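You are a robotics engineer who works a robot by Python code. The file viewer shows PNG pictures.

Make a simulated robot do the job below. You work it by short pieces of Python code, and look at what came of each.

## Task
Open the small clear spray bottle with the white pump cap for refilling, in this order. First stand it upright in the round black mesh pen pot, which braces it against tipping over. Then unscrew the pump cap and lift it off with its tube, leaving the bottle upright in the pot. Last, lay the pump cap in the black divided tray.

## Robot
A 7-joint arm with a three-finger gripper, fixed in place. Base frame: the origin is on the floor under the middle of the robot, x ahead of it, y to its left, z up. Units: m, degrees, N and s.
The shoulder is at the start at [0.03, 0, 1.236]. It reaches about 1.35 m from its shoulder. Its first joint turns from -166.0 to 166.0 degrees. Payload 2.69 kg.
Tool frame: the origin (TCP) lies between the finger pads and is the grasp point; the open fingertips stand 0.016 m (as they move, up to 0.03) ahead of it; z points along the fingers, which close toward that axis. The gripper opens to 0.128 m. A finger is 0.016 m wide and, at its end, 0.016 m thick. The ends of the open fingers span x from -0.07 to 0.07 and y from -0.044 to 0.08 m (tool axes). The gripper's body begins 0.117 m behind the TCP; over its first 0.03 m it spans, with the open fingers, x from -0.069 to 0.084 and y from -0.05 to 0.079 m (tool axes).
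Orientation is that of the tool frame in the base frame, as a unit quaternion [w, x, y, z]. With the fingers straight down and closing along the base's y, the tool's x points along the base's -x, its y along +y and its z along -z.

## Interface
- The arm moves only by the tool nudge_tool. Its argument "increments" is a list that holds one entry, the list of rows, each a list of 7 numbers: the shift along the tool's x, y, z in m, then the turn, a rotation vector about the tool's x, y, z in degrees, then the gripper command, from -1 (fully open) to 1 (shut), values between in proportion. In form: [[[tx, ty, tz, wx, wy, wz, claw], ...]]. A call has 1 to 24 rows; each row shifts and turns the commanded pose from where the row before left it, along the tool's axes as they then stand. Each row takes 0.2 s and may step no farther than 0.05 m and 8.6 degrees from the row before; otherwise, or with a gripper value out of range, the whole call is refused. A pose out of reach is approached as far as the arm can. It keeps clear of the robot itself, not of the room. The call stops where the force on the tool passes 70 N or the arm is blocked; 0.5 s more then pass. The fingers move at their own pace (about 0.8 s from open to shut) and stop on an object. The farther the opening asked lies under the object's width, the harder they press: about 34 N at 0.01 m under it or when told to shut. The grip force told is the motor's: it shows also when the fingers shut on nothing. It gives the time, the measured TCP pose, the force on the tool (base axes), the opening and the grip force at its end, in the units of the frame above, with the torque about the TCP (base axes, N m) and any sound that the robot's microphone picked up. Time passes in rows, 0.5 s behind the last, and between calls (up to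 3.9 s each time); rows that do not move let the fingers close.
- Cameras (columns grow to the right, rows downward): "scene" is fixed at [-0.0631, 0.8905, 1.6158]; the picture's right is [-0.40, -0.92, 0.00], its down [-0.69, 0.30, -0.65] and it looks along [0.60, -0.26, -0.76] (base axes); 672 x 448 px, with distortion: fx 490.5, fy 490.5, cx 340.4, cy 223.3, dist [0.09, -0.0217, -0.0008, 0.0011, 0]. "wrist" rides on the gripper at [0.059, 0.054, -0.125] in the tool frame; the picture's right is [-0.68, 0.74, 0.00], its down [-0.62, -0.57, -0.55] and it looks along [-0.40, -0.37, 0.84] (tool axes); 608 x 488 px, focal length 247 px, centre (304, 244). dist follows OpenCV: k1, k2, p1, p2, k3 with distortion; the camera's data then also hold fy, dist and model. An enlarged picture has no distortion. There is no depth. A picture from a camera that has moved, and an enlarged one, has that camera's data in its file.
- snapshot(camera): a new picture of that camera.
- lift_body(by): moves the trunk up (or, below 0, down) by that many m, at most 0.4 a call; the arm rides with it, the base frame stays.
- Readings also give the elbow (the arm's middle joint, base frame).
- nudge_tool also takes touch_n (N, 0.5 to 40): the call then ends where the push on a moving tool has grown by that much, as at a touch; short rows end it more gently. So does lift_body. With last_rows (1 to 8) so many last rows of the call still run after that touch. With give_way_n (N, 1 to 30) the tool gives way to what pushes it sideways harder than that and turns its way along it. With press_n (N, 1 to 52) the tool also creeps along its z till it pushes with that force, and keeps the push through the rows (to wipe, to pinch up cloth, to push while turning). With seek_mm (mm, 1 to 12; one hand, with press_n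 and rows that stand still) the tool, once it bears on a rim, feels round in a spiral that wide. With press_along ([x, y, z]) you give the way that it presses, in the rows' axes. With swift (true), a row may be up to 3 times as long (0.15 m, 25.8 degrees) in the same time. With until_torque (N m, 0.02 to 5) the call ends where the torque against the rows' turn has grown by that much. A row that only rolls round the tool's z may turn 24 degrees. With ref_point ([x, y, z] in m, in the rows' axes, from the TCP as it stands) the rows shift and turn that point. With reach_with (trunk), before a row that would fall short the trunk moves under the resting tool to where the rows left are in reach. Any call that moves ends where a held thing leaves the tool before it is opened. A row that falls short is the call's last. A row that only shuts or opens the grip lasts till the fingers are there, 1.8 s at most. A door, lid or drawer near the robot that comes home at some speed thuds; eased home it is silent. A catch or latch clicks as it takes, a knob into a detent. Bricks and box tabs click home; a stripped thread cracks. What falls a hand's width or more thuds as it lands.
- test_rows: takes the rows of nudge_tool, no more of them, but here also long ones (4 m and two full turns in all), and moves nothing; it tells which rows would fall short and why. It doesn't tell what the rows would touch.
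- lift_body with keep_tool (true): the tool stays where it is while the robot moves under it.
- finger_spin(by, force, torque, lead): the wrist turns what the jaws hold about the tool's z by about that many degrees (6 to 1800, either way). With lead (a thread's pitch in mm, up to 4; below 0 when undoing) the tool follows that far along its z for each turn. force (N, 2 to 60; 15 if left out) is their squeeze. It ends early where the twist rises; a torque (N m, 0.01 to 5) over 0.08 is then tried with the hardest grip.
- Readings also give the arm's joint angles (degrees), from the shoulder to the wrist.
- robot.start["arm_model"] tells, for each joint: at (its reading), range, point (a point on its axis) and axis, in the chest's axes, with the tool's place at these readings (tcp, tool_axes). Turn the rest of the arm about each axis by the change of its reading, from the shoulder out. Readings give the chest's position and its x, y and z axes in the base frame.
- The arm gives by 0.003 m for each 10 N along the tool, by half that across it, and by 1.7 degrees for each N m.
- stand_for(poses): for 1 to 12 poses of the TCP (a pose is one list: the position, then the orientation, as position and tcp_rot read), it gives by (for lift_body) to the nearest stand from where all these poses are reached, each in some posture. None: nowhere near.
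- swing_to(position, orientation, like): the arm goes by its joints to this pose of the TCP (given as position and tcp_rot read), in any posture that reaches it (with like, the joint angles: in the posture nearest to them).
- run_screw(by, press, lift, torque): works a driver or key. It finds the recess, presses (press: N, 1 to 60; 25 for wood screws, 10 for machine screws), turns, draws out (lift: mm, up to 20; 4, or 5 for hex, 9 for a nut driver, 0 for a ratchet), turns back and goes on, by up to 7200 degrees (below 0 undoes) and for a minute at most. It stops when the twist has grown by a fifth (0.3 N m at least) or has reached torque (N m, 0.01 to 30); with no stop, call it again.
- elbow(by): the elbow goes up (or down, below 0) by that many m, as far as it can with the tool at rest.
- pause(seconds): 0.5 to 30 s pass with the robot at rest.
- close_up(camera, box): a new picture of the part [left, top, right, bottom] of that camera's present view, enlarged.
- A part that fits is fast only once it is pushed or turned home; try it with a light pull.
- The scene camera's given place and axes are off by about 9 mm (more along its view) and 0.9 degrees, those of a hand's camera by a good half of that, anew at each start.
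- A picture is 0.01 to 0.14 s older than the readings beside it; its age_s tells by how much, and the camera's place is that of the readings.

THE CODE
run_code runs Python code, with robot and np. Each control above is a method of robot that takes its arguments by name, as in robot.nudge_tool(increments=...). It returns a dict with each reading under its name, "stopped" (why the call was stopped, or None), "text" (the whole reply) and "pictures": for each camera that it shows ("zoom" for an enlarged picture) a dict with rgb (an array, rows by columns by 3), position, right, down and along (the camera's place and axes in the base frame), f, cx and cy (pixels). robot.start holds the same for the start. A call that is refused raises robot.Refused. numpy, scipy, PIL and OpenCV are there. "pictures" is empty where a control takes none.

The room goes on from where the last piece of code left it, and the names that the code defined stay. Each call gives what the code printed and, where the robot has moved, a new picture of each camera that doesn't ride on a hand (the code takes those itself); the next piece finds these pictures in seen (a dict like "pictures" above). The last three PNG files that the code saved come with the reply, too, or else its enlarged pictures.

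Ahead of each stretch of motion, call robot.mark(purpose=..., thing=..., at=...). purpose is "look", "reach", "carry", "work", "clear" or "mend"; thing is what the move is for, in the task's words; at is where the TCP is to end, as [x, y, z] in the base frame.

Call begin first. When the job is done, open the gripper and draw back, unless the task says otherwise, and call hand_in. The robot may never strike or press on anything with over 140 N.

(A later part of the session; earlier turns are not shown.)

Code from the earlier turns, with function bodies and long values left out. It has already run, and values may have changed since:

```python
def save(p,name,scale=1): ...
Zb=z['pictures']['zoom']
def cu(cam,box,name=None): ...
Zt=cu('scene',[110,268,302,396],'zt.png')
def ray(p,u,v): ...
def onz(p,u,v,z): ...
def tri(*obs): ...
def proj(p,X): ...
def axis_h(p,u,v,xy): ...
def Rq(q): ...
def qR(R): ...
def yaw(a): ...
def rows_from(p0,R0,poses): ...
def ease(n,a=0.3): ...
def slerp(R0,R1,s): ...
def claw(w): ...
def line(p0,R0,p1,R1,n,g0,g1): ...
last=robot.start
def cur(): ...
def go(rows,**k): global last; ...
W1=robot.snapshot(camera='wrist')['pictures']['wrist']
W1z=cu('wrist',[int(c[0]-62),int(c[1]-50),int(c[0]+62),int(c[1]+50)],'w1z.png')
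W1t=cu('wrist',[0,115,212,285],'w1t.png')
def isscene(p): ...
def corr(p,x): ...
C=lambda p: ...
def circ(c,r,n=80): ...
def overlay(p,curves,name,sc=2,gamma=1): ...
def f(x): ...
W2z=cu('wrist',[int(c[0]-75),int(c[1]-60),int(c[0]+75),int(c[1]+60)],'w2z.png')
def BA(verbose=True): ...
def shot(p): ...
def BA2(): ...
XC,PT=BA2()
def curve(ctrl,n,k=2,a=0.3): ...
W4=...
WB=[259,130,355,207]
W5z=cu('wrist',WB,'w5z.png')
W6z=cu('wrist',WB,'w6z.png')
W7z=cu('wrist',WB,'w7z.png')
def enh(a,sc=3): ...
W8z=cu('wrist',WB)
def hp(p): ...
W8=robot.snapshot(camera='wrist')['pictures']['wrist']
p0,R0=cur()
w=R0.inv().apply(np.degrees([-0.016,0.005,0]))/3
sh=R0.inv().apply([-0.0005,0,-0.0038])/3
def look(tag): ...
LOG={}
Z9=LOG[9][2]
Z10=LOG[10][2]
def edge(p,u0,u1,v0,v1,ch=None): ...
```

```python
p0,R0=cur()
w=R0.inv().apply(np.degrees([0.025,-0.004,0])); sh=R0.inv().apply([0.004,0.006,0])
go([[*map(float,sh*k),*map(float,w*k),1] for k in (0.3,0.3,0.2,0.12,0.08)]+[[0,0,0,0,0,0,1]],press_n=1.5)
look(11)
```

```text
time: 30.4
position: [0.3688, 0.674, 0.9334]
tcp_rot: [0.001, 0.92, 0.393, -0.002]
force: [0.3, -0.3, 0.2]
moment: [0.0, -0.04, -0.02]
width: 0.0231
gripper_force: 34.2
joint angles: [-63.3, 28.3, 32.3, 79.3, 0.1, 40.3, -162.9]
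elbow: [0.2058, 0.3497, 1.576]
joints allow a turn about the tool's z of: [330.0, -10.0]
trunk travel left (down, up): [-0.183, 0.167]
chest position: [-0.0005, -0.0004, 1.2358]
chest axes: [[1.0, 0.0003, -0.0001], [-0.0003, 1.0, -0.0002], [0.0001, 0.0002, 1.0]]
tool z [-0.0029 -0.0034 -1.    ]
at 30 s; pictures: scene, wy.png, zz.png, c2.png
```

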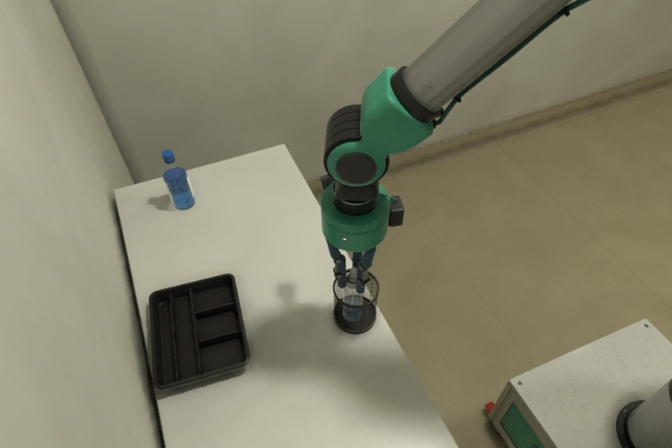

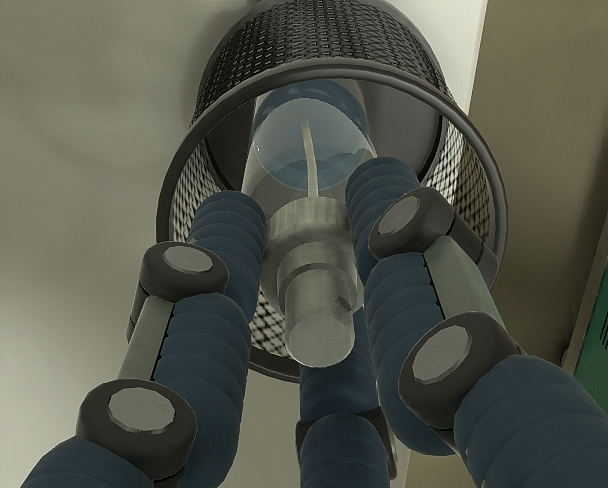

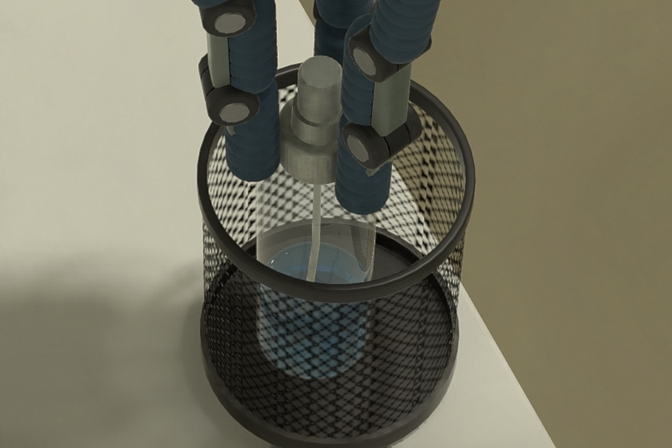

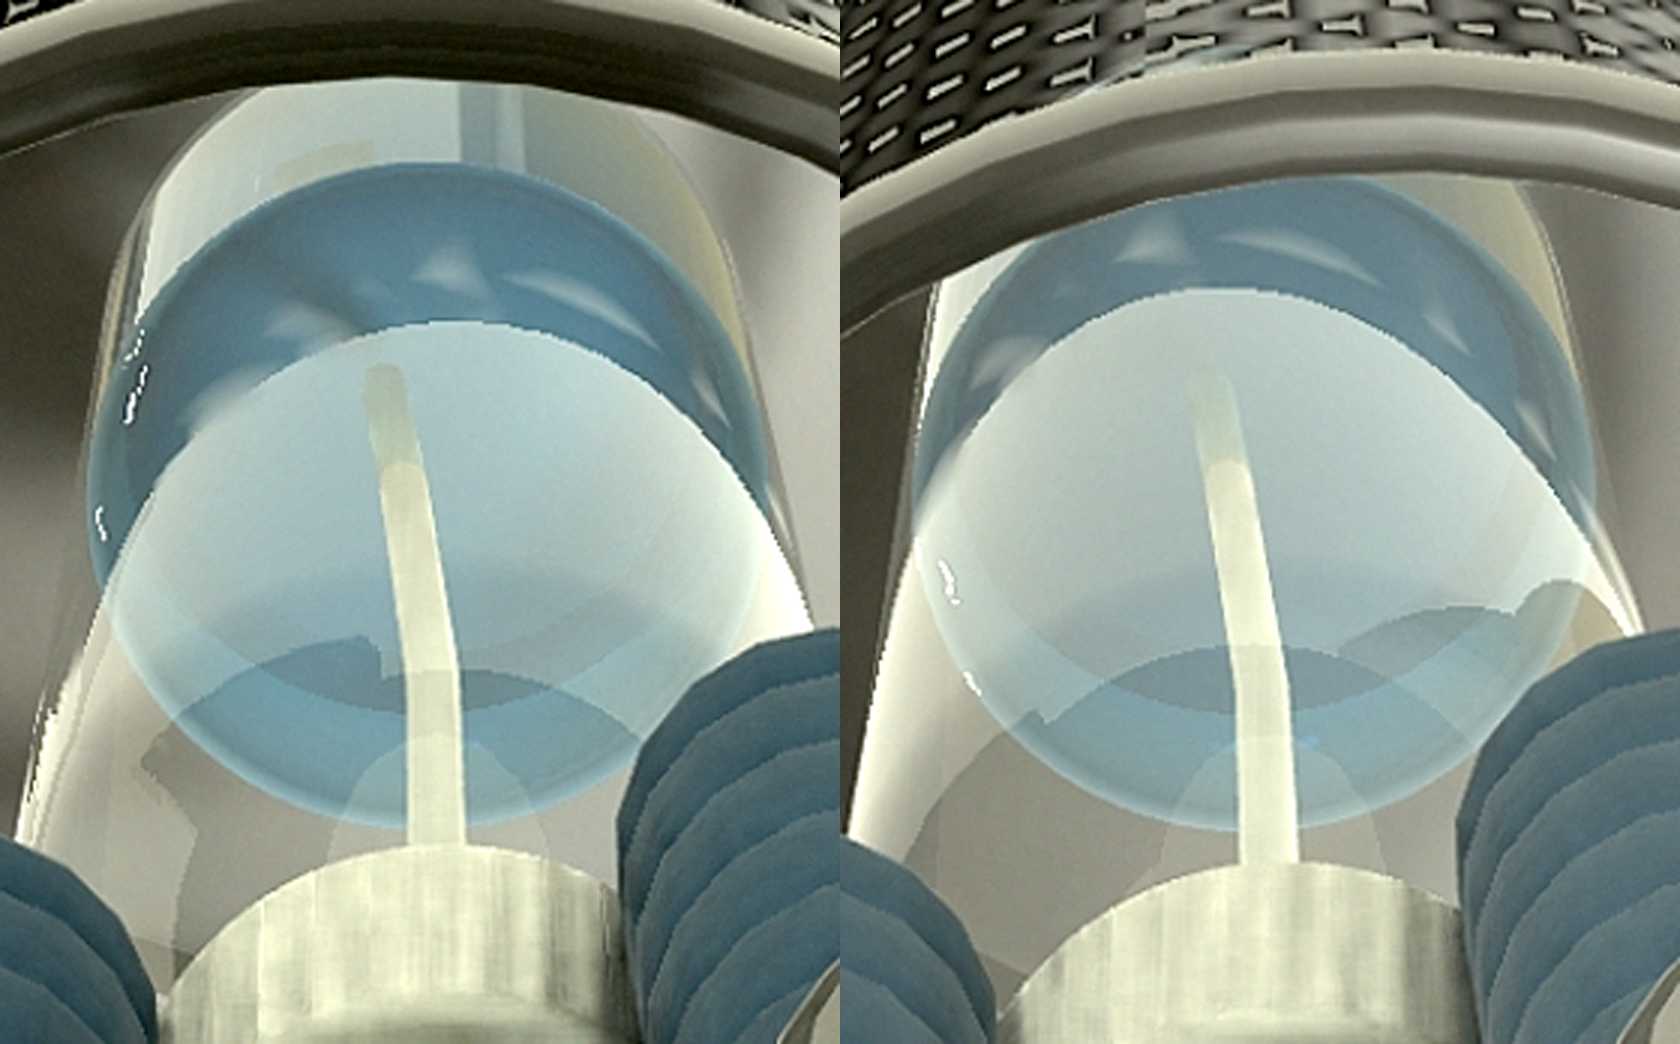

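```python
robot.mark(purpose='work',thing='white pump cap',at=[0.3685,0.674,0.936])
g=claw(0.035)
back=[14,21]+[23.5]*10+[22,16,8,3]
print(6+sum(back))
go([[0,0,0,0,0,0,g],[0,0,-0.0015,0,0,6,g]]+[[0,0,0,0,0,a,g] for a in back])
look(12)
Wz,Wy,Z,T,_=LOG[12]
```

```text
325.0
time: 34.9
position: [0.3673, 0.6749, 0.935]
tcp_rot: [-0.002, 0.761, 0.648, -0.001]
force: [0.5, 0.1, -1.1]
moment: [0.02, 0.0, -0.01]
width: 0.0346
gripper_force: 0.1
joint angles: [-63.2, 28.2, 32.3, 79.3, 0.5, 40.2, 161.9]
elbow: [0.2064, 0.3486, 1.5769]
joints allow a turn about the tool's z of: [10.0, -330.0]
trunk travel left (down, up): [-0.183, 0.167]
chest position: [-0.0006, -0.0004, 1.2359]
chest axes: [[1.0, 0.0003, 0.0], [-0.0003, 1.0, -0.0002], [0.0, 0.0002, 1.0]]
tool z [-0.0041  0.0017 -1.    ]
at 35 s; pictures: scene, wy.png, zz.png, c2.png
```

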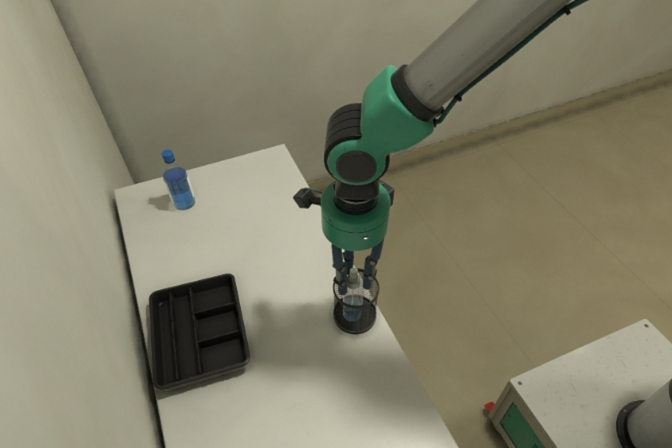

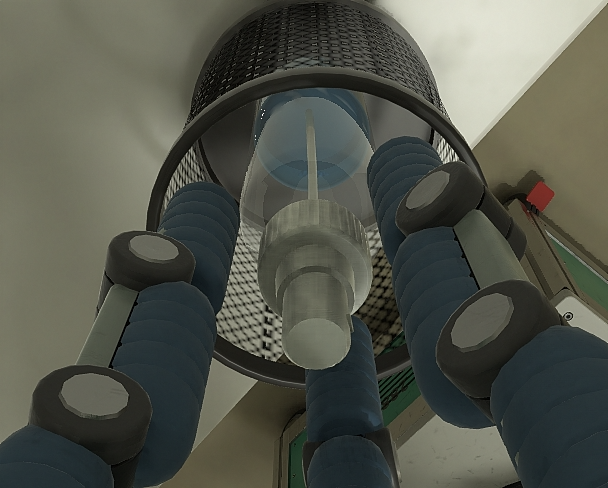

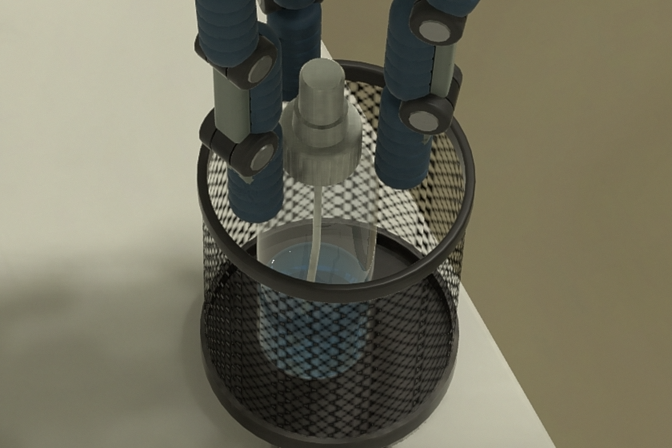

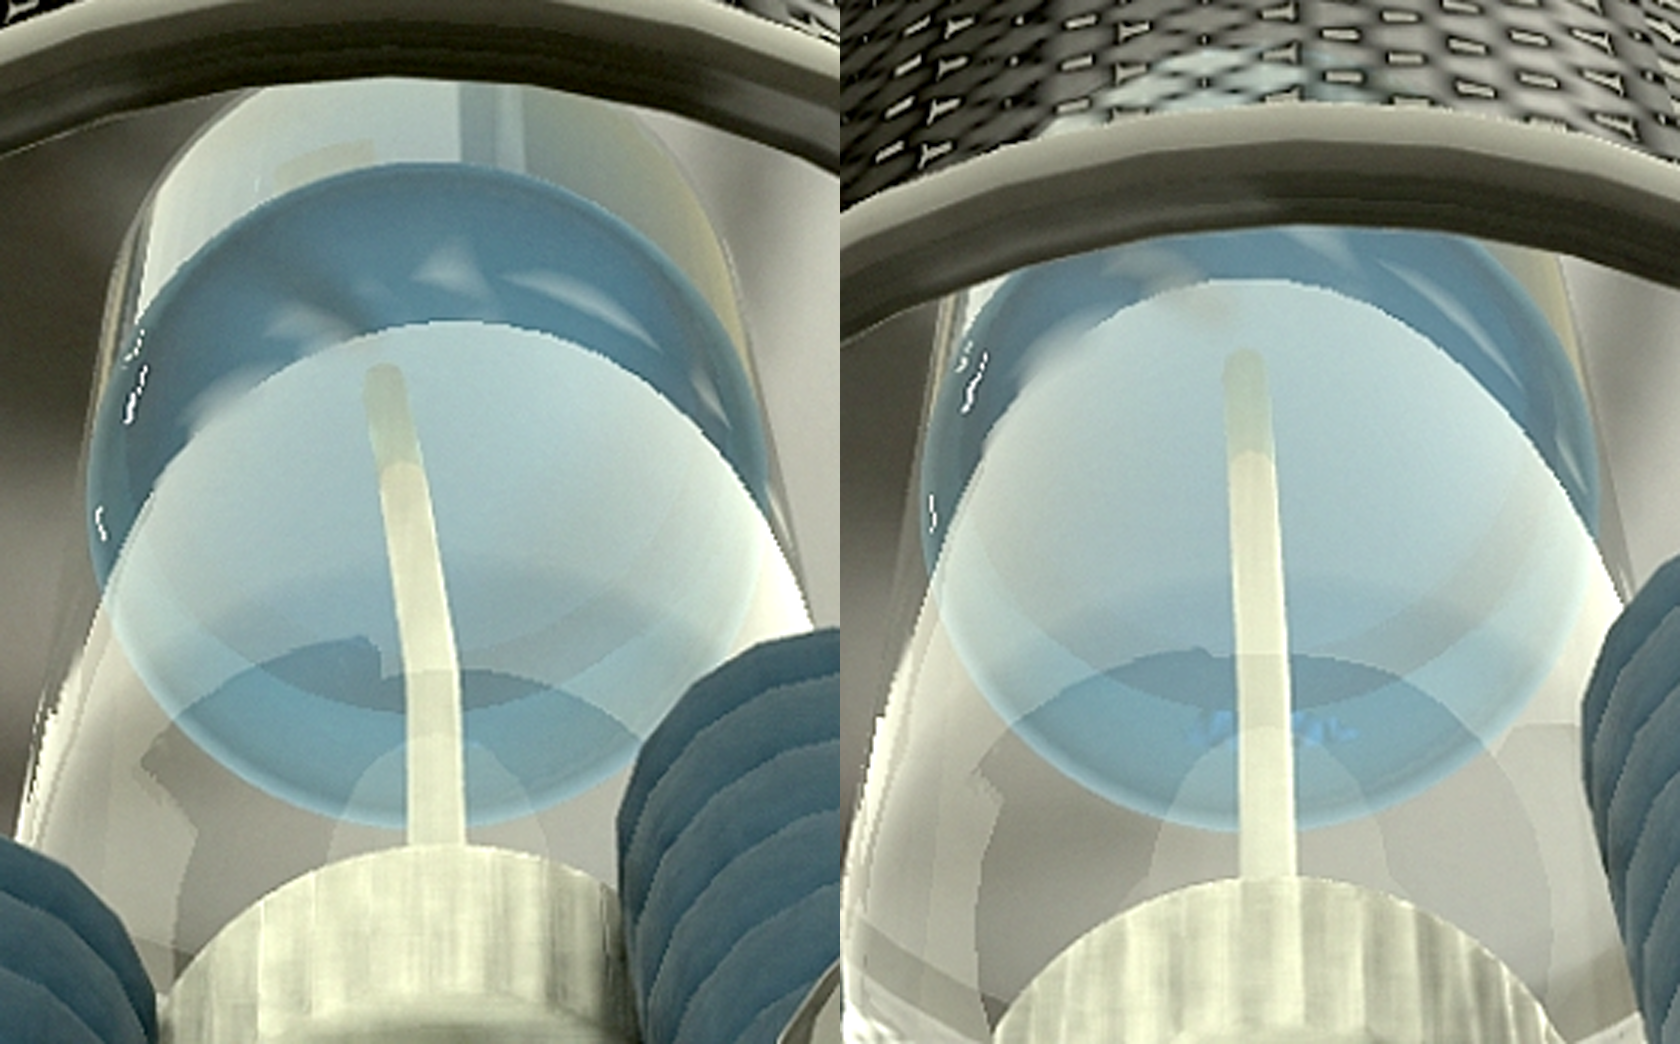

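```python
p0,R0=cur()
sh0=R0.inv().apply([0.0005,0.0003,0.0005])
go([[*map(float,sh0),0,0,0,claw(0.027)],[0,0,0,0,0,0,1]])
w=R0.inv().apply(np.degrees([-0.009,0,0])); sh=R0.inv().apply([-0.0016,-0.0024,0])
fw=[4,10,17]+[23]*11+[20,13,6,2]; print(sum(fw))
go([[*map(float,sh*k),*map(float,w*k),1] for k in (0.4,0.35,0.25)]+[[0,0,0,0,0,-a,1] for a in fw],press_n=20)
look(13)
for i in (11,12,13):
    Z=LOG[i][2]; print('captop',edge(Z,318,326,46,64),'collar bottom',edge(Z,322,328,172,192),'liq',edge(Z,298,306,236,252,1))
```

```text
time: 35.6
position: [0.3675, 0.6752, 0.935]
tcp_rot: [-0.002, 0.761, 0.648, -0.002]
force: [0.4, 0.4, -0.4]
moment: [-0.01, 0.02, -0.03]
width: 0.0235
gripper_force: 33.1
joint angles: [-63.2, 28.3, 32.3, 79.3, 0.5, 40.3, 162.0]
elbow: [0.2102, 0.3482, 1.5762]
joints allow a turn about the tool's z of: [10.0, -330.0]
trunk travel left (down, up): [-0.183, 0.167]
chest position: [-0.0005, -0.0005, 1.2359]
chest axes: [[1.0, 0.0003, -0.0001], [-0.0003, 1.0, -0.0002], [0.0001, 0.0002, 1.0]]
325
time: 41.5
position: [0.3686, 0.6756, 0.9376]
tcp_rot: [0.002, 0.921, 0.39, 0.001]
force: [1.1, -0.1, 19.2]
moment: [0.08, -0.05, -0.06]
width: 0.0235
gripper_force: 33.5
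joint angles: [-63.4, 28.3, 32.2, 79.3, -0.4, 40.3, -162.2]
elbow: [0.203, 0.3521, 1.5773]
joints allow a turn about the tool's z of: [330.0, -10.0]
trunk travel left (down, up): [-0.183, 0.167]
chest position: [-0.0011, -0.0007, 1.2361]
chest axes: [[1.0, 0.0003, 0.0003], [-0.0003, 1.0, 0.0005], [-0.0003, -0.0005, 1.0]]
tool z [ 0.0034 -0.0029 -1.    ]
captop 55.08 collar bottom 183.5 liq 241.91
captop 57.62 collar bottom 185.91 liq 242.45
captop 51.2 collar bottom 179.15 liq 241.32
at 42 s; pictures: scene, wy.png, zz.png, c2.png
```

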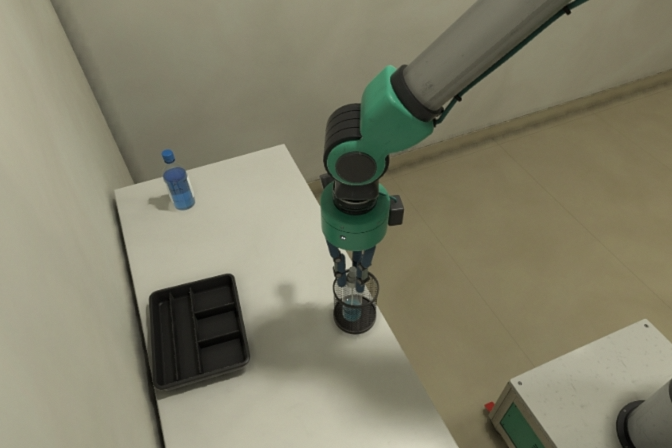

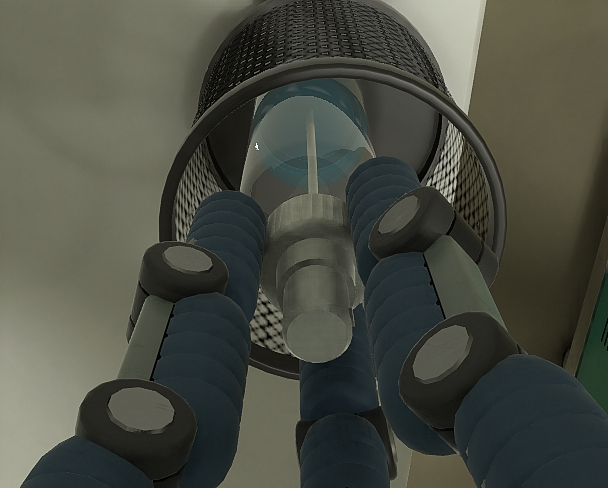

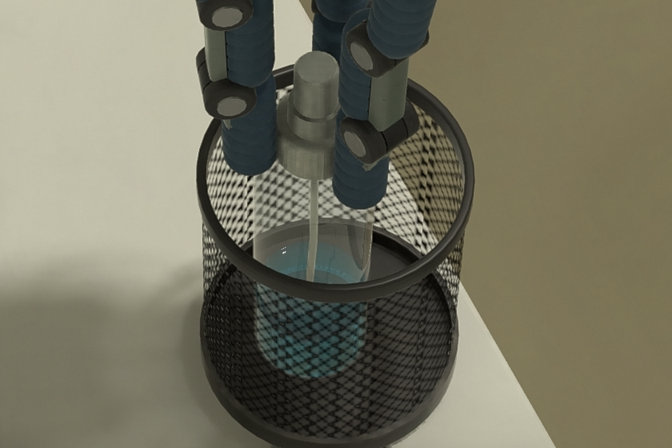

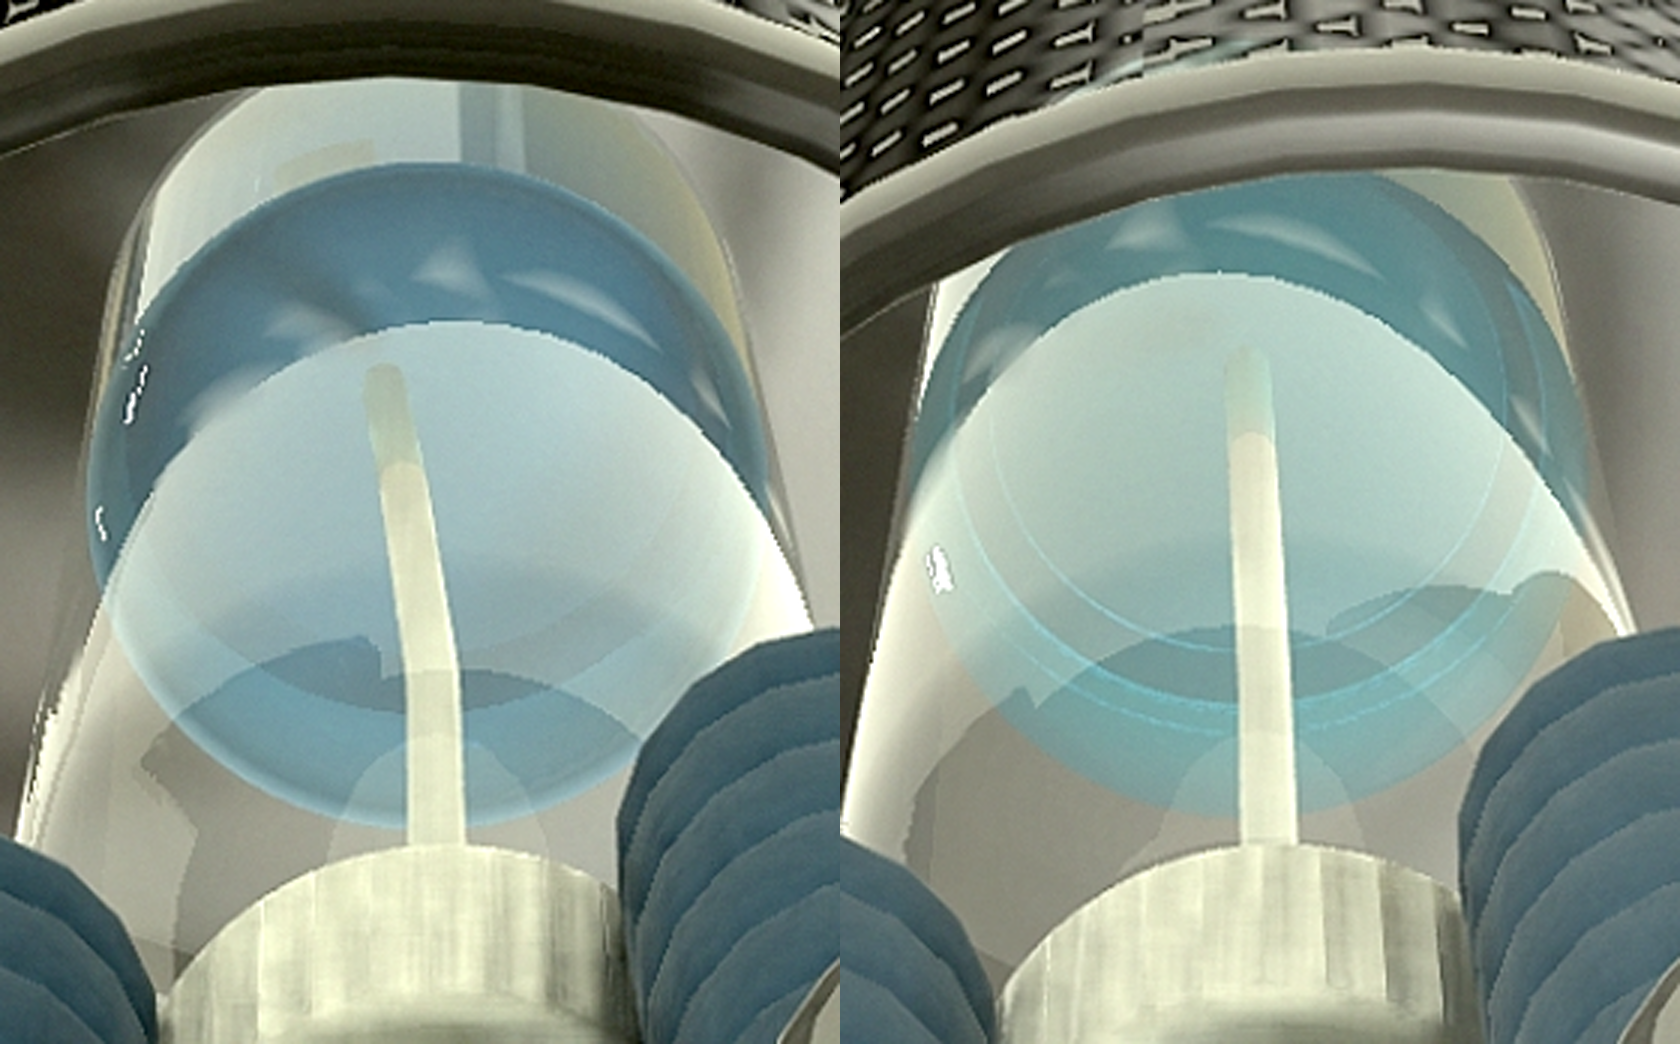

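```python
p0,R0=cur()
robot.mark(purpose='work',thing='white pump cap',at=[0.3685,0.6752,0.942])
w=R0.inv().apply(np.degrees([0.010,0,0])); sh=R0.inv().apply([0.0012,0.002,0.006])
go([[*map(float,sh*k),*map(float,w*k),1] for k in (0.5,0.5)]+[[0,0,-0.0025,0,0,0,1],[0,0,-0.0015,0,0,0,1]])
look(14)
for i in (12,13,14):
    Z=LOG[i][2]; print('captop',edge(Z,314,322,36,62),'collar bottom',edge(Z,322,328,164,192),'liq',edge(Z,298,306,228,252,1))
save(np.hstack([enh(LOG[13][2]['rgb'][30:400,240:390],4),enh(LOG[14][2]['rgb'][30:400,240:390],4)]),'c1.png')
```

```text
time: 42.8
position: [0.3688, 0.6758, 0.9381]
tcp_rot: [-0.001, 0.921, 0.39, -0.001]
force: [-1.4, 0.7, 0.6]
moment: [0.03, -0.02, -0.02]
width: 0.0235
gripper_force: 33.4
joint angles: [-63.3, 28.1, 32.3, 79.4, 0.3, 40.2, -162.9]
elbow: [0.2051, 0.3484, 1.5788]
joints allow a turn about the tool's z of: [330.0, -10.0]
trunk travel left (down, up): [-0.183, 0.167]
chest position: [0.0002, 0.0009, 1.2359]
chest axes: [[1.0, 0.0003, -0.0001], [-0.0003, 1.0, -0.0002], [0.0001, 0.0002, 1.0]]
tool z [-0.0026  0.0011 -1.    ]
captop 57.99 collar bottom 185.91 liq 242.45
captop 50.43 collar bottom 179.15 liq 241.32
captop 49.92 collar bottom 179.09 liq 241.09
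at 43 s; pictures: scene, zz.png, c2.png, c1.png
```

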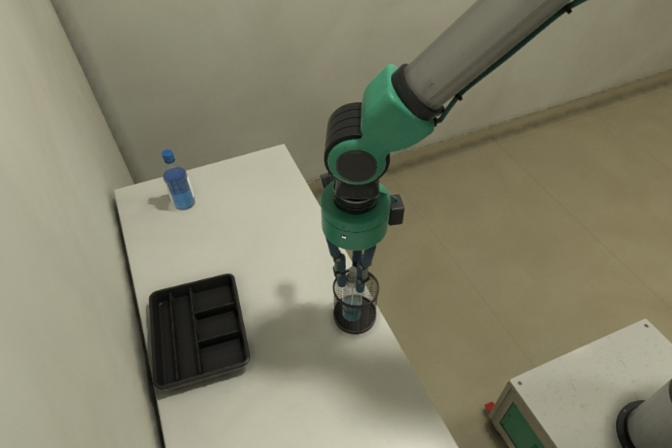

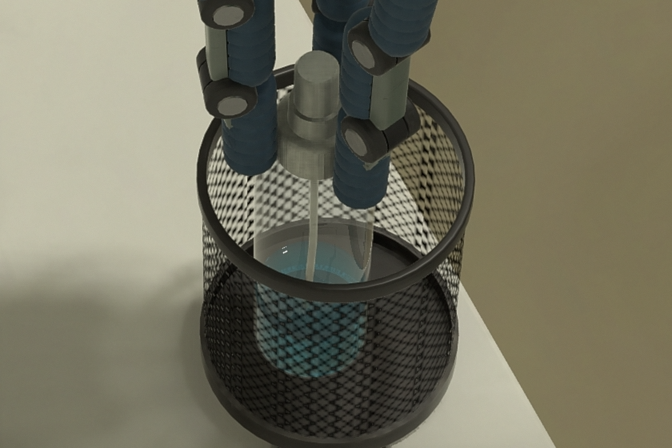

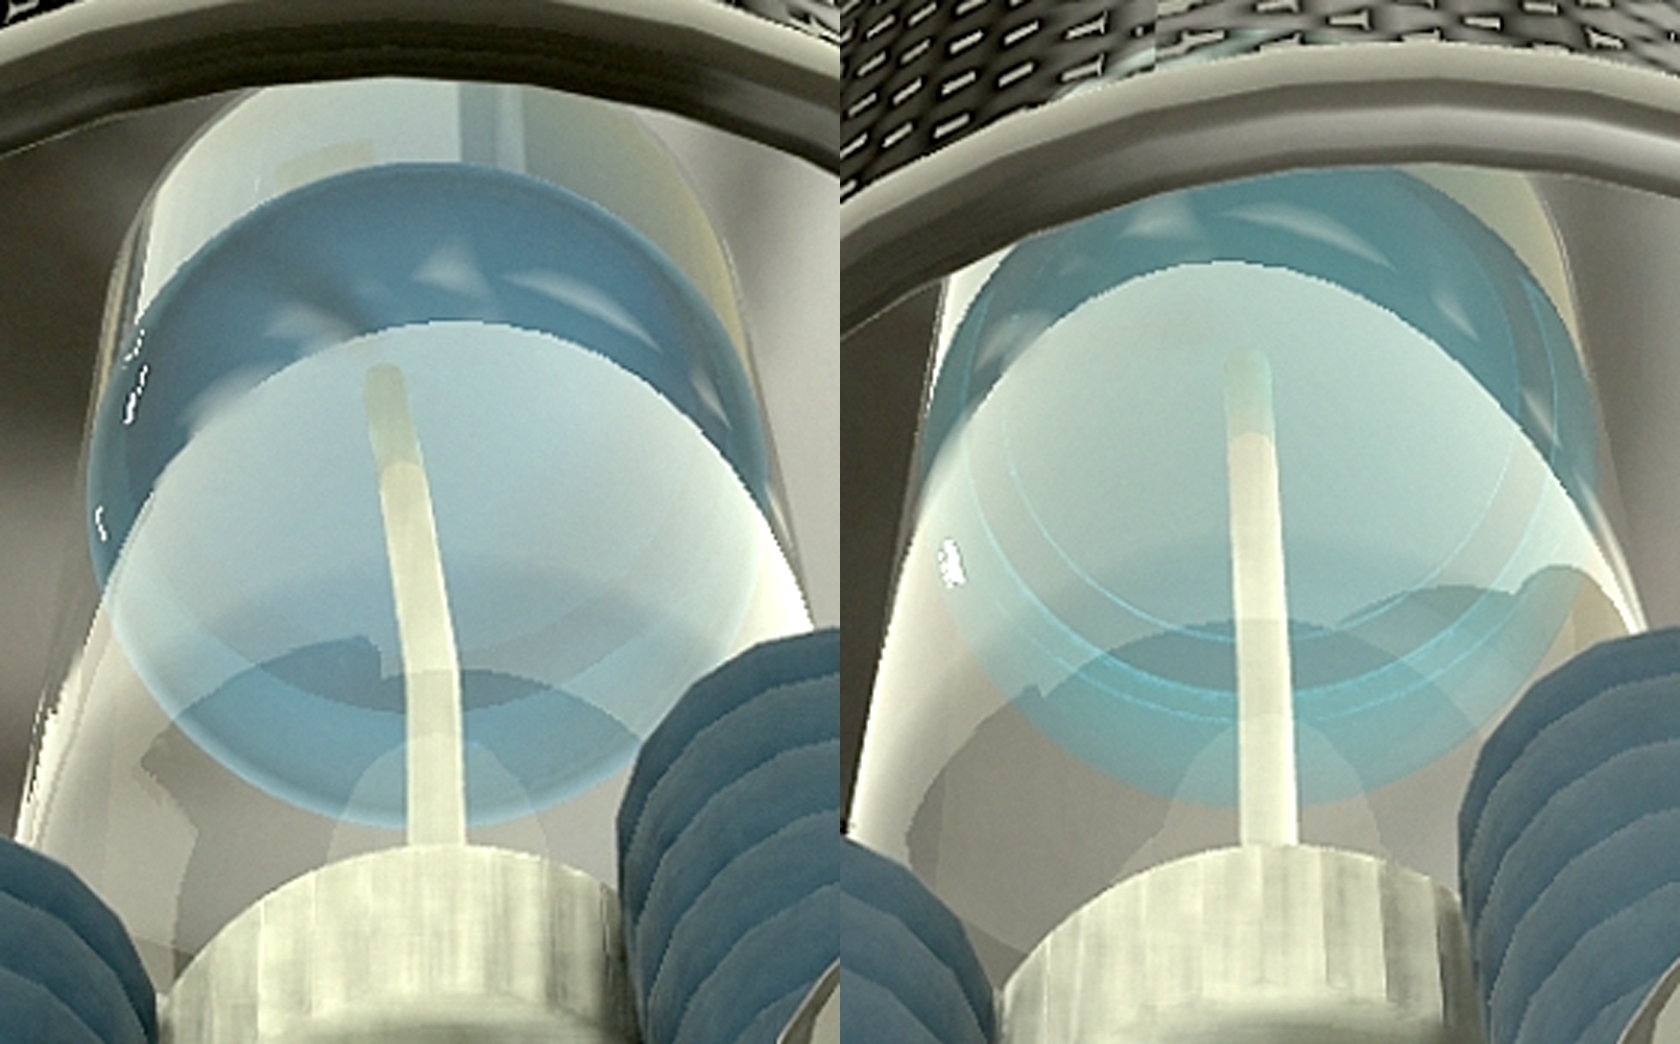

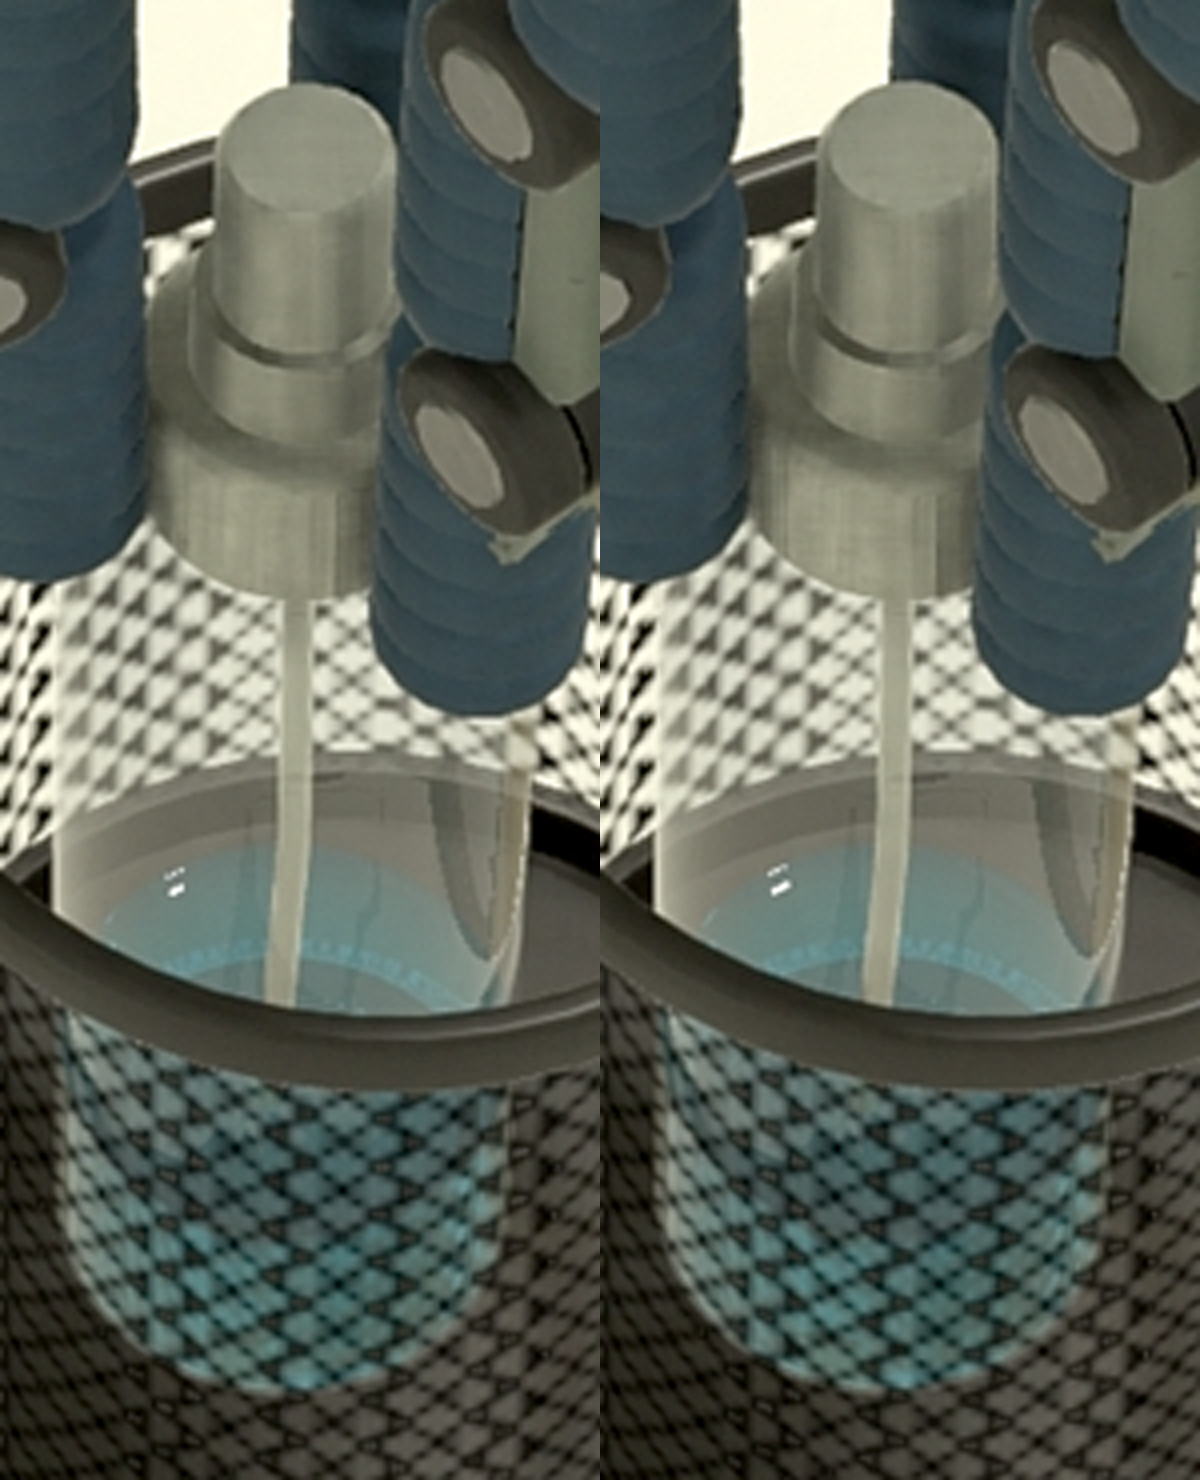

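```python
robot.mark(purpose='work',thing='white pump cap',at=[0.3688,0.6758,0.946])
go([[0,0,-d,0,0,0,1] for d in (0.002,0.003,0.003)])
look(15)
save(np.hstack([enh(LOG[14][2]['rgb'][10:400,240:390],3),enh(LOG[15][2]['rgb'][10:400,240:390],3)]),'c1.png')
```

```text
time: 43.6
position: [0.3688, 0.6733, 0.9446]
tcp_rot: [-0.001, 0.921, 0.39, -0.001]
force: [0.1, -0.2, -0.2]
moment: [-0.01, 0.01, 0.0]
width: 0.0235
gripper_force: 33.7
joint angles: [-63.3, 27.6, 32.1, 79.6, 0.3, 40.7, -162.9]
elbow: [0.2048, 0.3474, 1.5825]
joints allow a turn about the tool's z of: [330.0, -10.0]
trunk travel left (down, up): [-0.183, 0.167]
chest position: [0.0003, 0.0011, 1.236]
chest axes: [[1.0, 0.0003, -0.0002], [-0.0003, 1.0, -0.0003], [0.0002, 0.0003, 1.0]]
tool z [-0.0026  0.0011 -1.    ]
at 44 s; pictures: scene, zz.png, c2.png, c1.png
```

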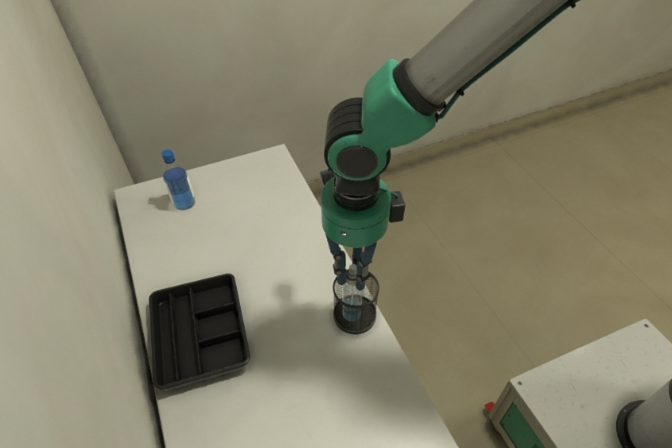

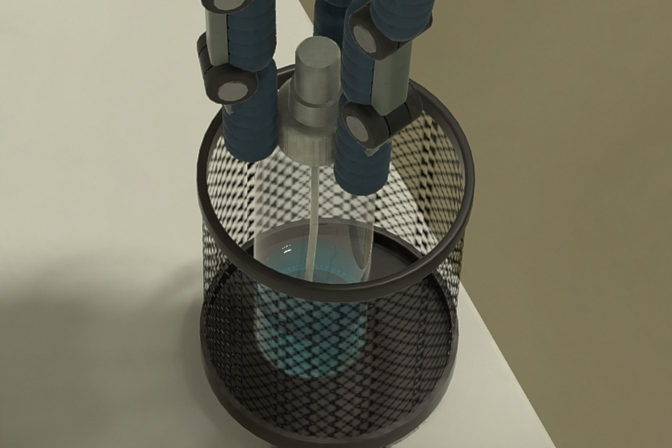

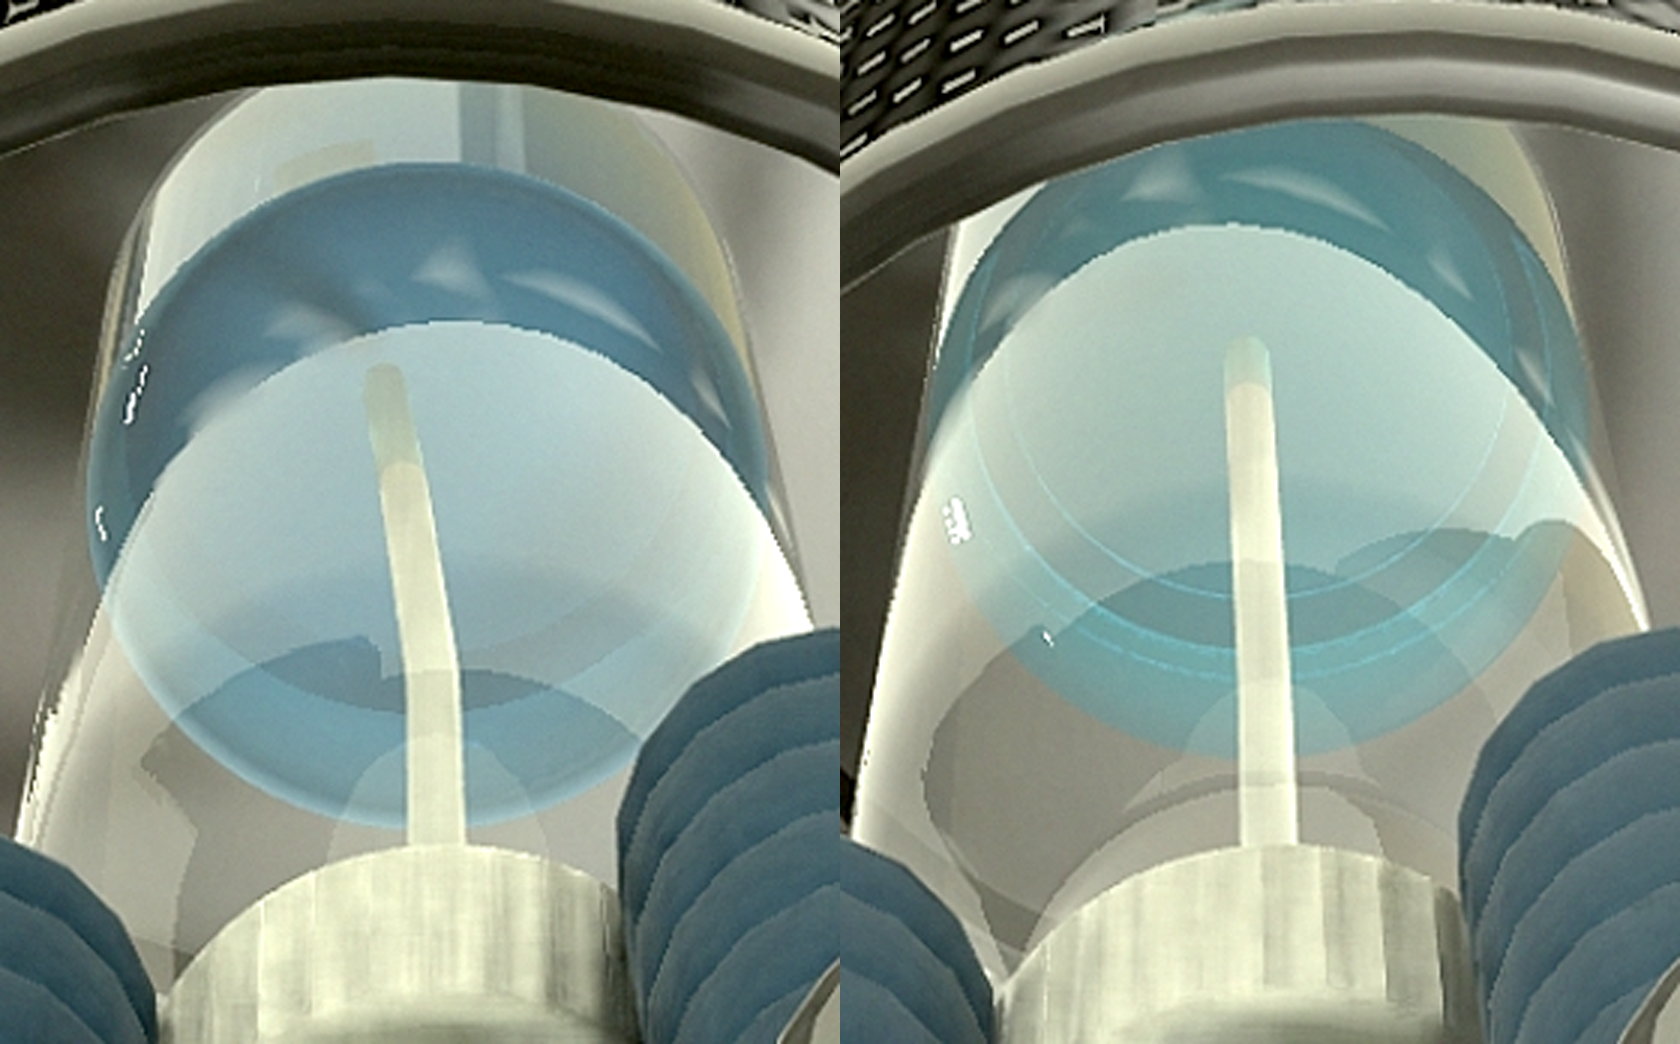

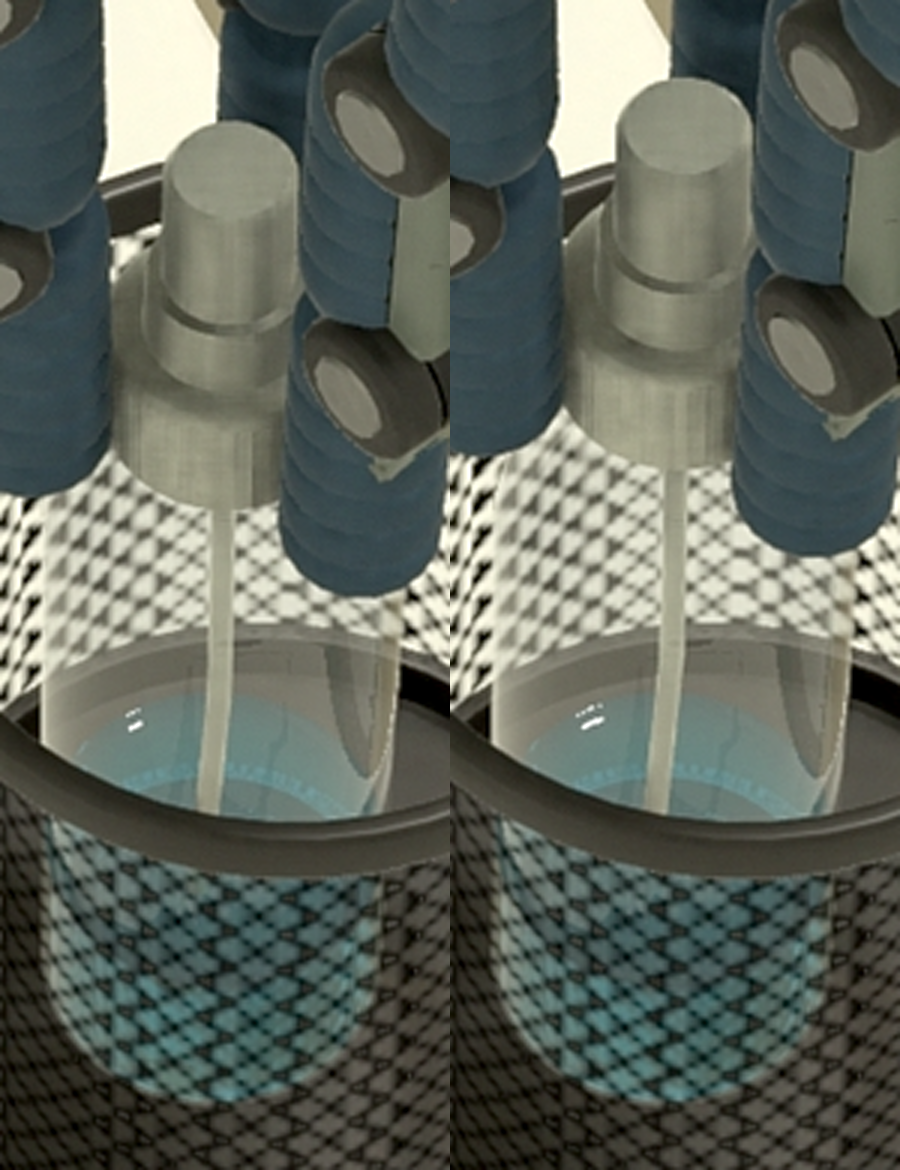

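```python
tip,e_=tri((C(Zb),338.5,360),(C(W1z),314,152),(C(W2z),313.5,25));print('tip',tip,e_,tip[:2]-PT['top'][:2],PT['top'][2]-tip[2])
W15=LOG[15][0];T15=LOG[15][3]
tipnow=onz(C(W15),160+(1247-840)/3,140+352/3,T15[0][2]+0.004-(PT['top'][2]-tip[2]));TIP=T15[1].inv().apply(tipnow-T15[0]);print('tip in tool',TIP)
print('teal base',onz(C(W4),50/2,745/2,0.805),onz(C(W1),68/2,822/2,0.805))
b=onz(C(W1),68/2,822/2,0.805);print('teal top',axis_h(C(W1),15/2,915/2,b[:2]))
print('tablet',[onz(C(W4),u/2,v/2,0.803) for u,v in [(20,514),(372,652),(305,742),(3,645)]])
print('table far edge',[onz(C(Zt),u,v,0.795) for u,v in [(77,0),(110,170),(163,447)]],onz(C(W8),1216/2,416/2,0.795),onz(C(W8),772/2,835/2,0.795))
print('shadow edge',[onz(C(Zt),u,v,0.795) for u,v in [(58,0),(143,447)]])
print('rim',tri((C(Zt),160,415),(C(W8),1177/2,503/2)),tri((C(Zt),482,333),(C(W8),993/2,414/2),(C(W1t),238,485)))
print('near ends',tri((C(Zt),235,389),(C(W8),1129/2,494/2)),tri((C(Zt),315,367),(C(W8),1087/2,474/2)))
Zh=cu('scene',[240,50,480,260],'zh.png')
Zt2=cu('scene',[110,268,302,396]); save(enh(Zt2['rgb'].clip(0,90),2),'zt2.png')
W15f=robot.snapshot(camera='wrist')['pictures']['wrist']; save(W15f,'w15.png',2)
```

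```text
tip [0.7273 0.7226 0.7977] [0.0023, 0.0016, 0.001] [-0.0011  0.0028] 0.13782941892976897
tip in tool [ 0.0013 -0.0015  0.1338]
teal base [-0.2794  0.8631  0.805 ] [-0.2691  0.8695  0.805 ]
teal top (array([-0.2704,  0.8502,  0.9022]), np.float64(1.0833710724134198))
tablet [array([0.0345, 0.9113, 0.803 ]), array([0.0398, 0.6674, 0.803 ]), array([-0.1298,  0.666 ,  0.803 ]), array([-0.1324,  0.9111,  0.803 ])]
table far edge [array([0.6513, 1.0365, 0.795 ]), array([0.5276, 1.0375, 0.795 ]), array([0.361 , 1.0393, 0.795 ])] [0.3116 1.0416 0.795 ] [0.9012 1.0443 0.795 ]
shadow edge [array([0.6558, 1.0466, 0.795 ]), array([0.3649, 1.0482, 0.795 ])]
rim (array([0.3616, 1.0325, 0.8234]), [0.0008, 0.0008]) (array([0.3423, 0.8805, 0.8219]), [0.0011, 0.0014, 0.0013])
near ends (array([0.3629, 0.9979, 0.8222]), [0.0012, 0.0012]) (array([0.358 , 0.9602, 0.8231]), [0.0014, 0.0014])
at 44 s; pictures: zh.png, zt2.png, w15.png
```

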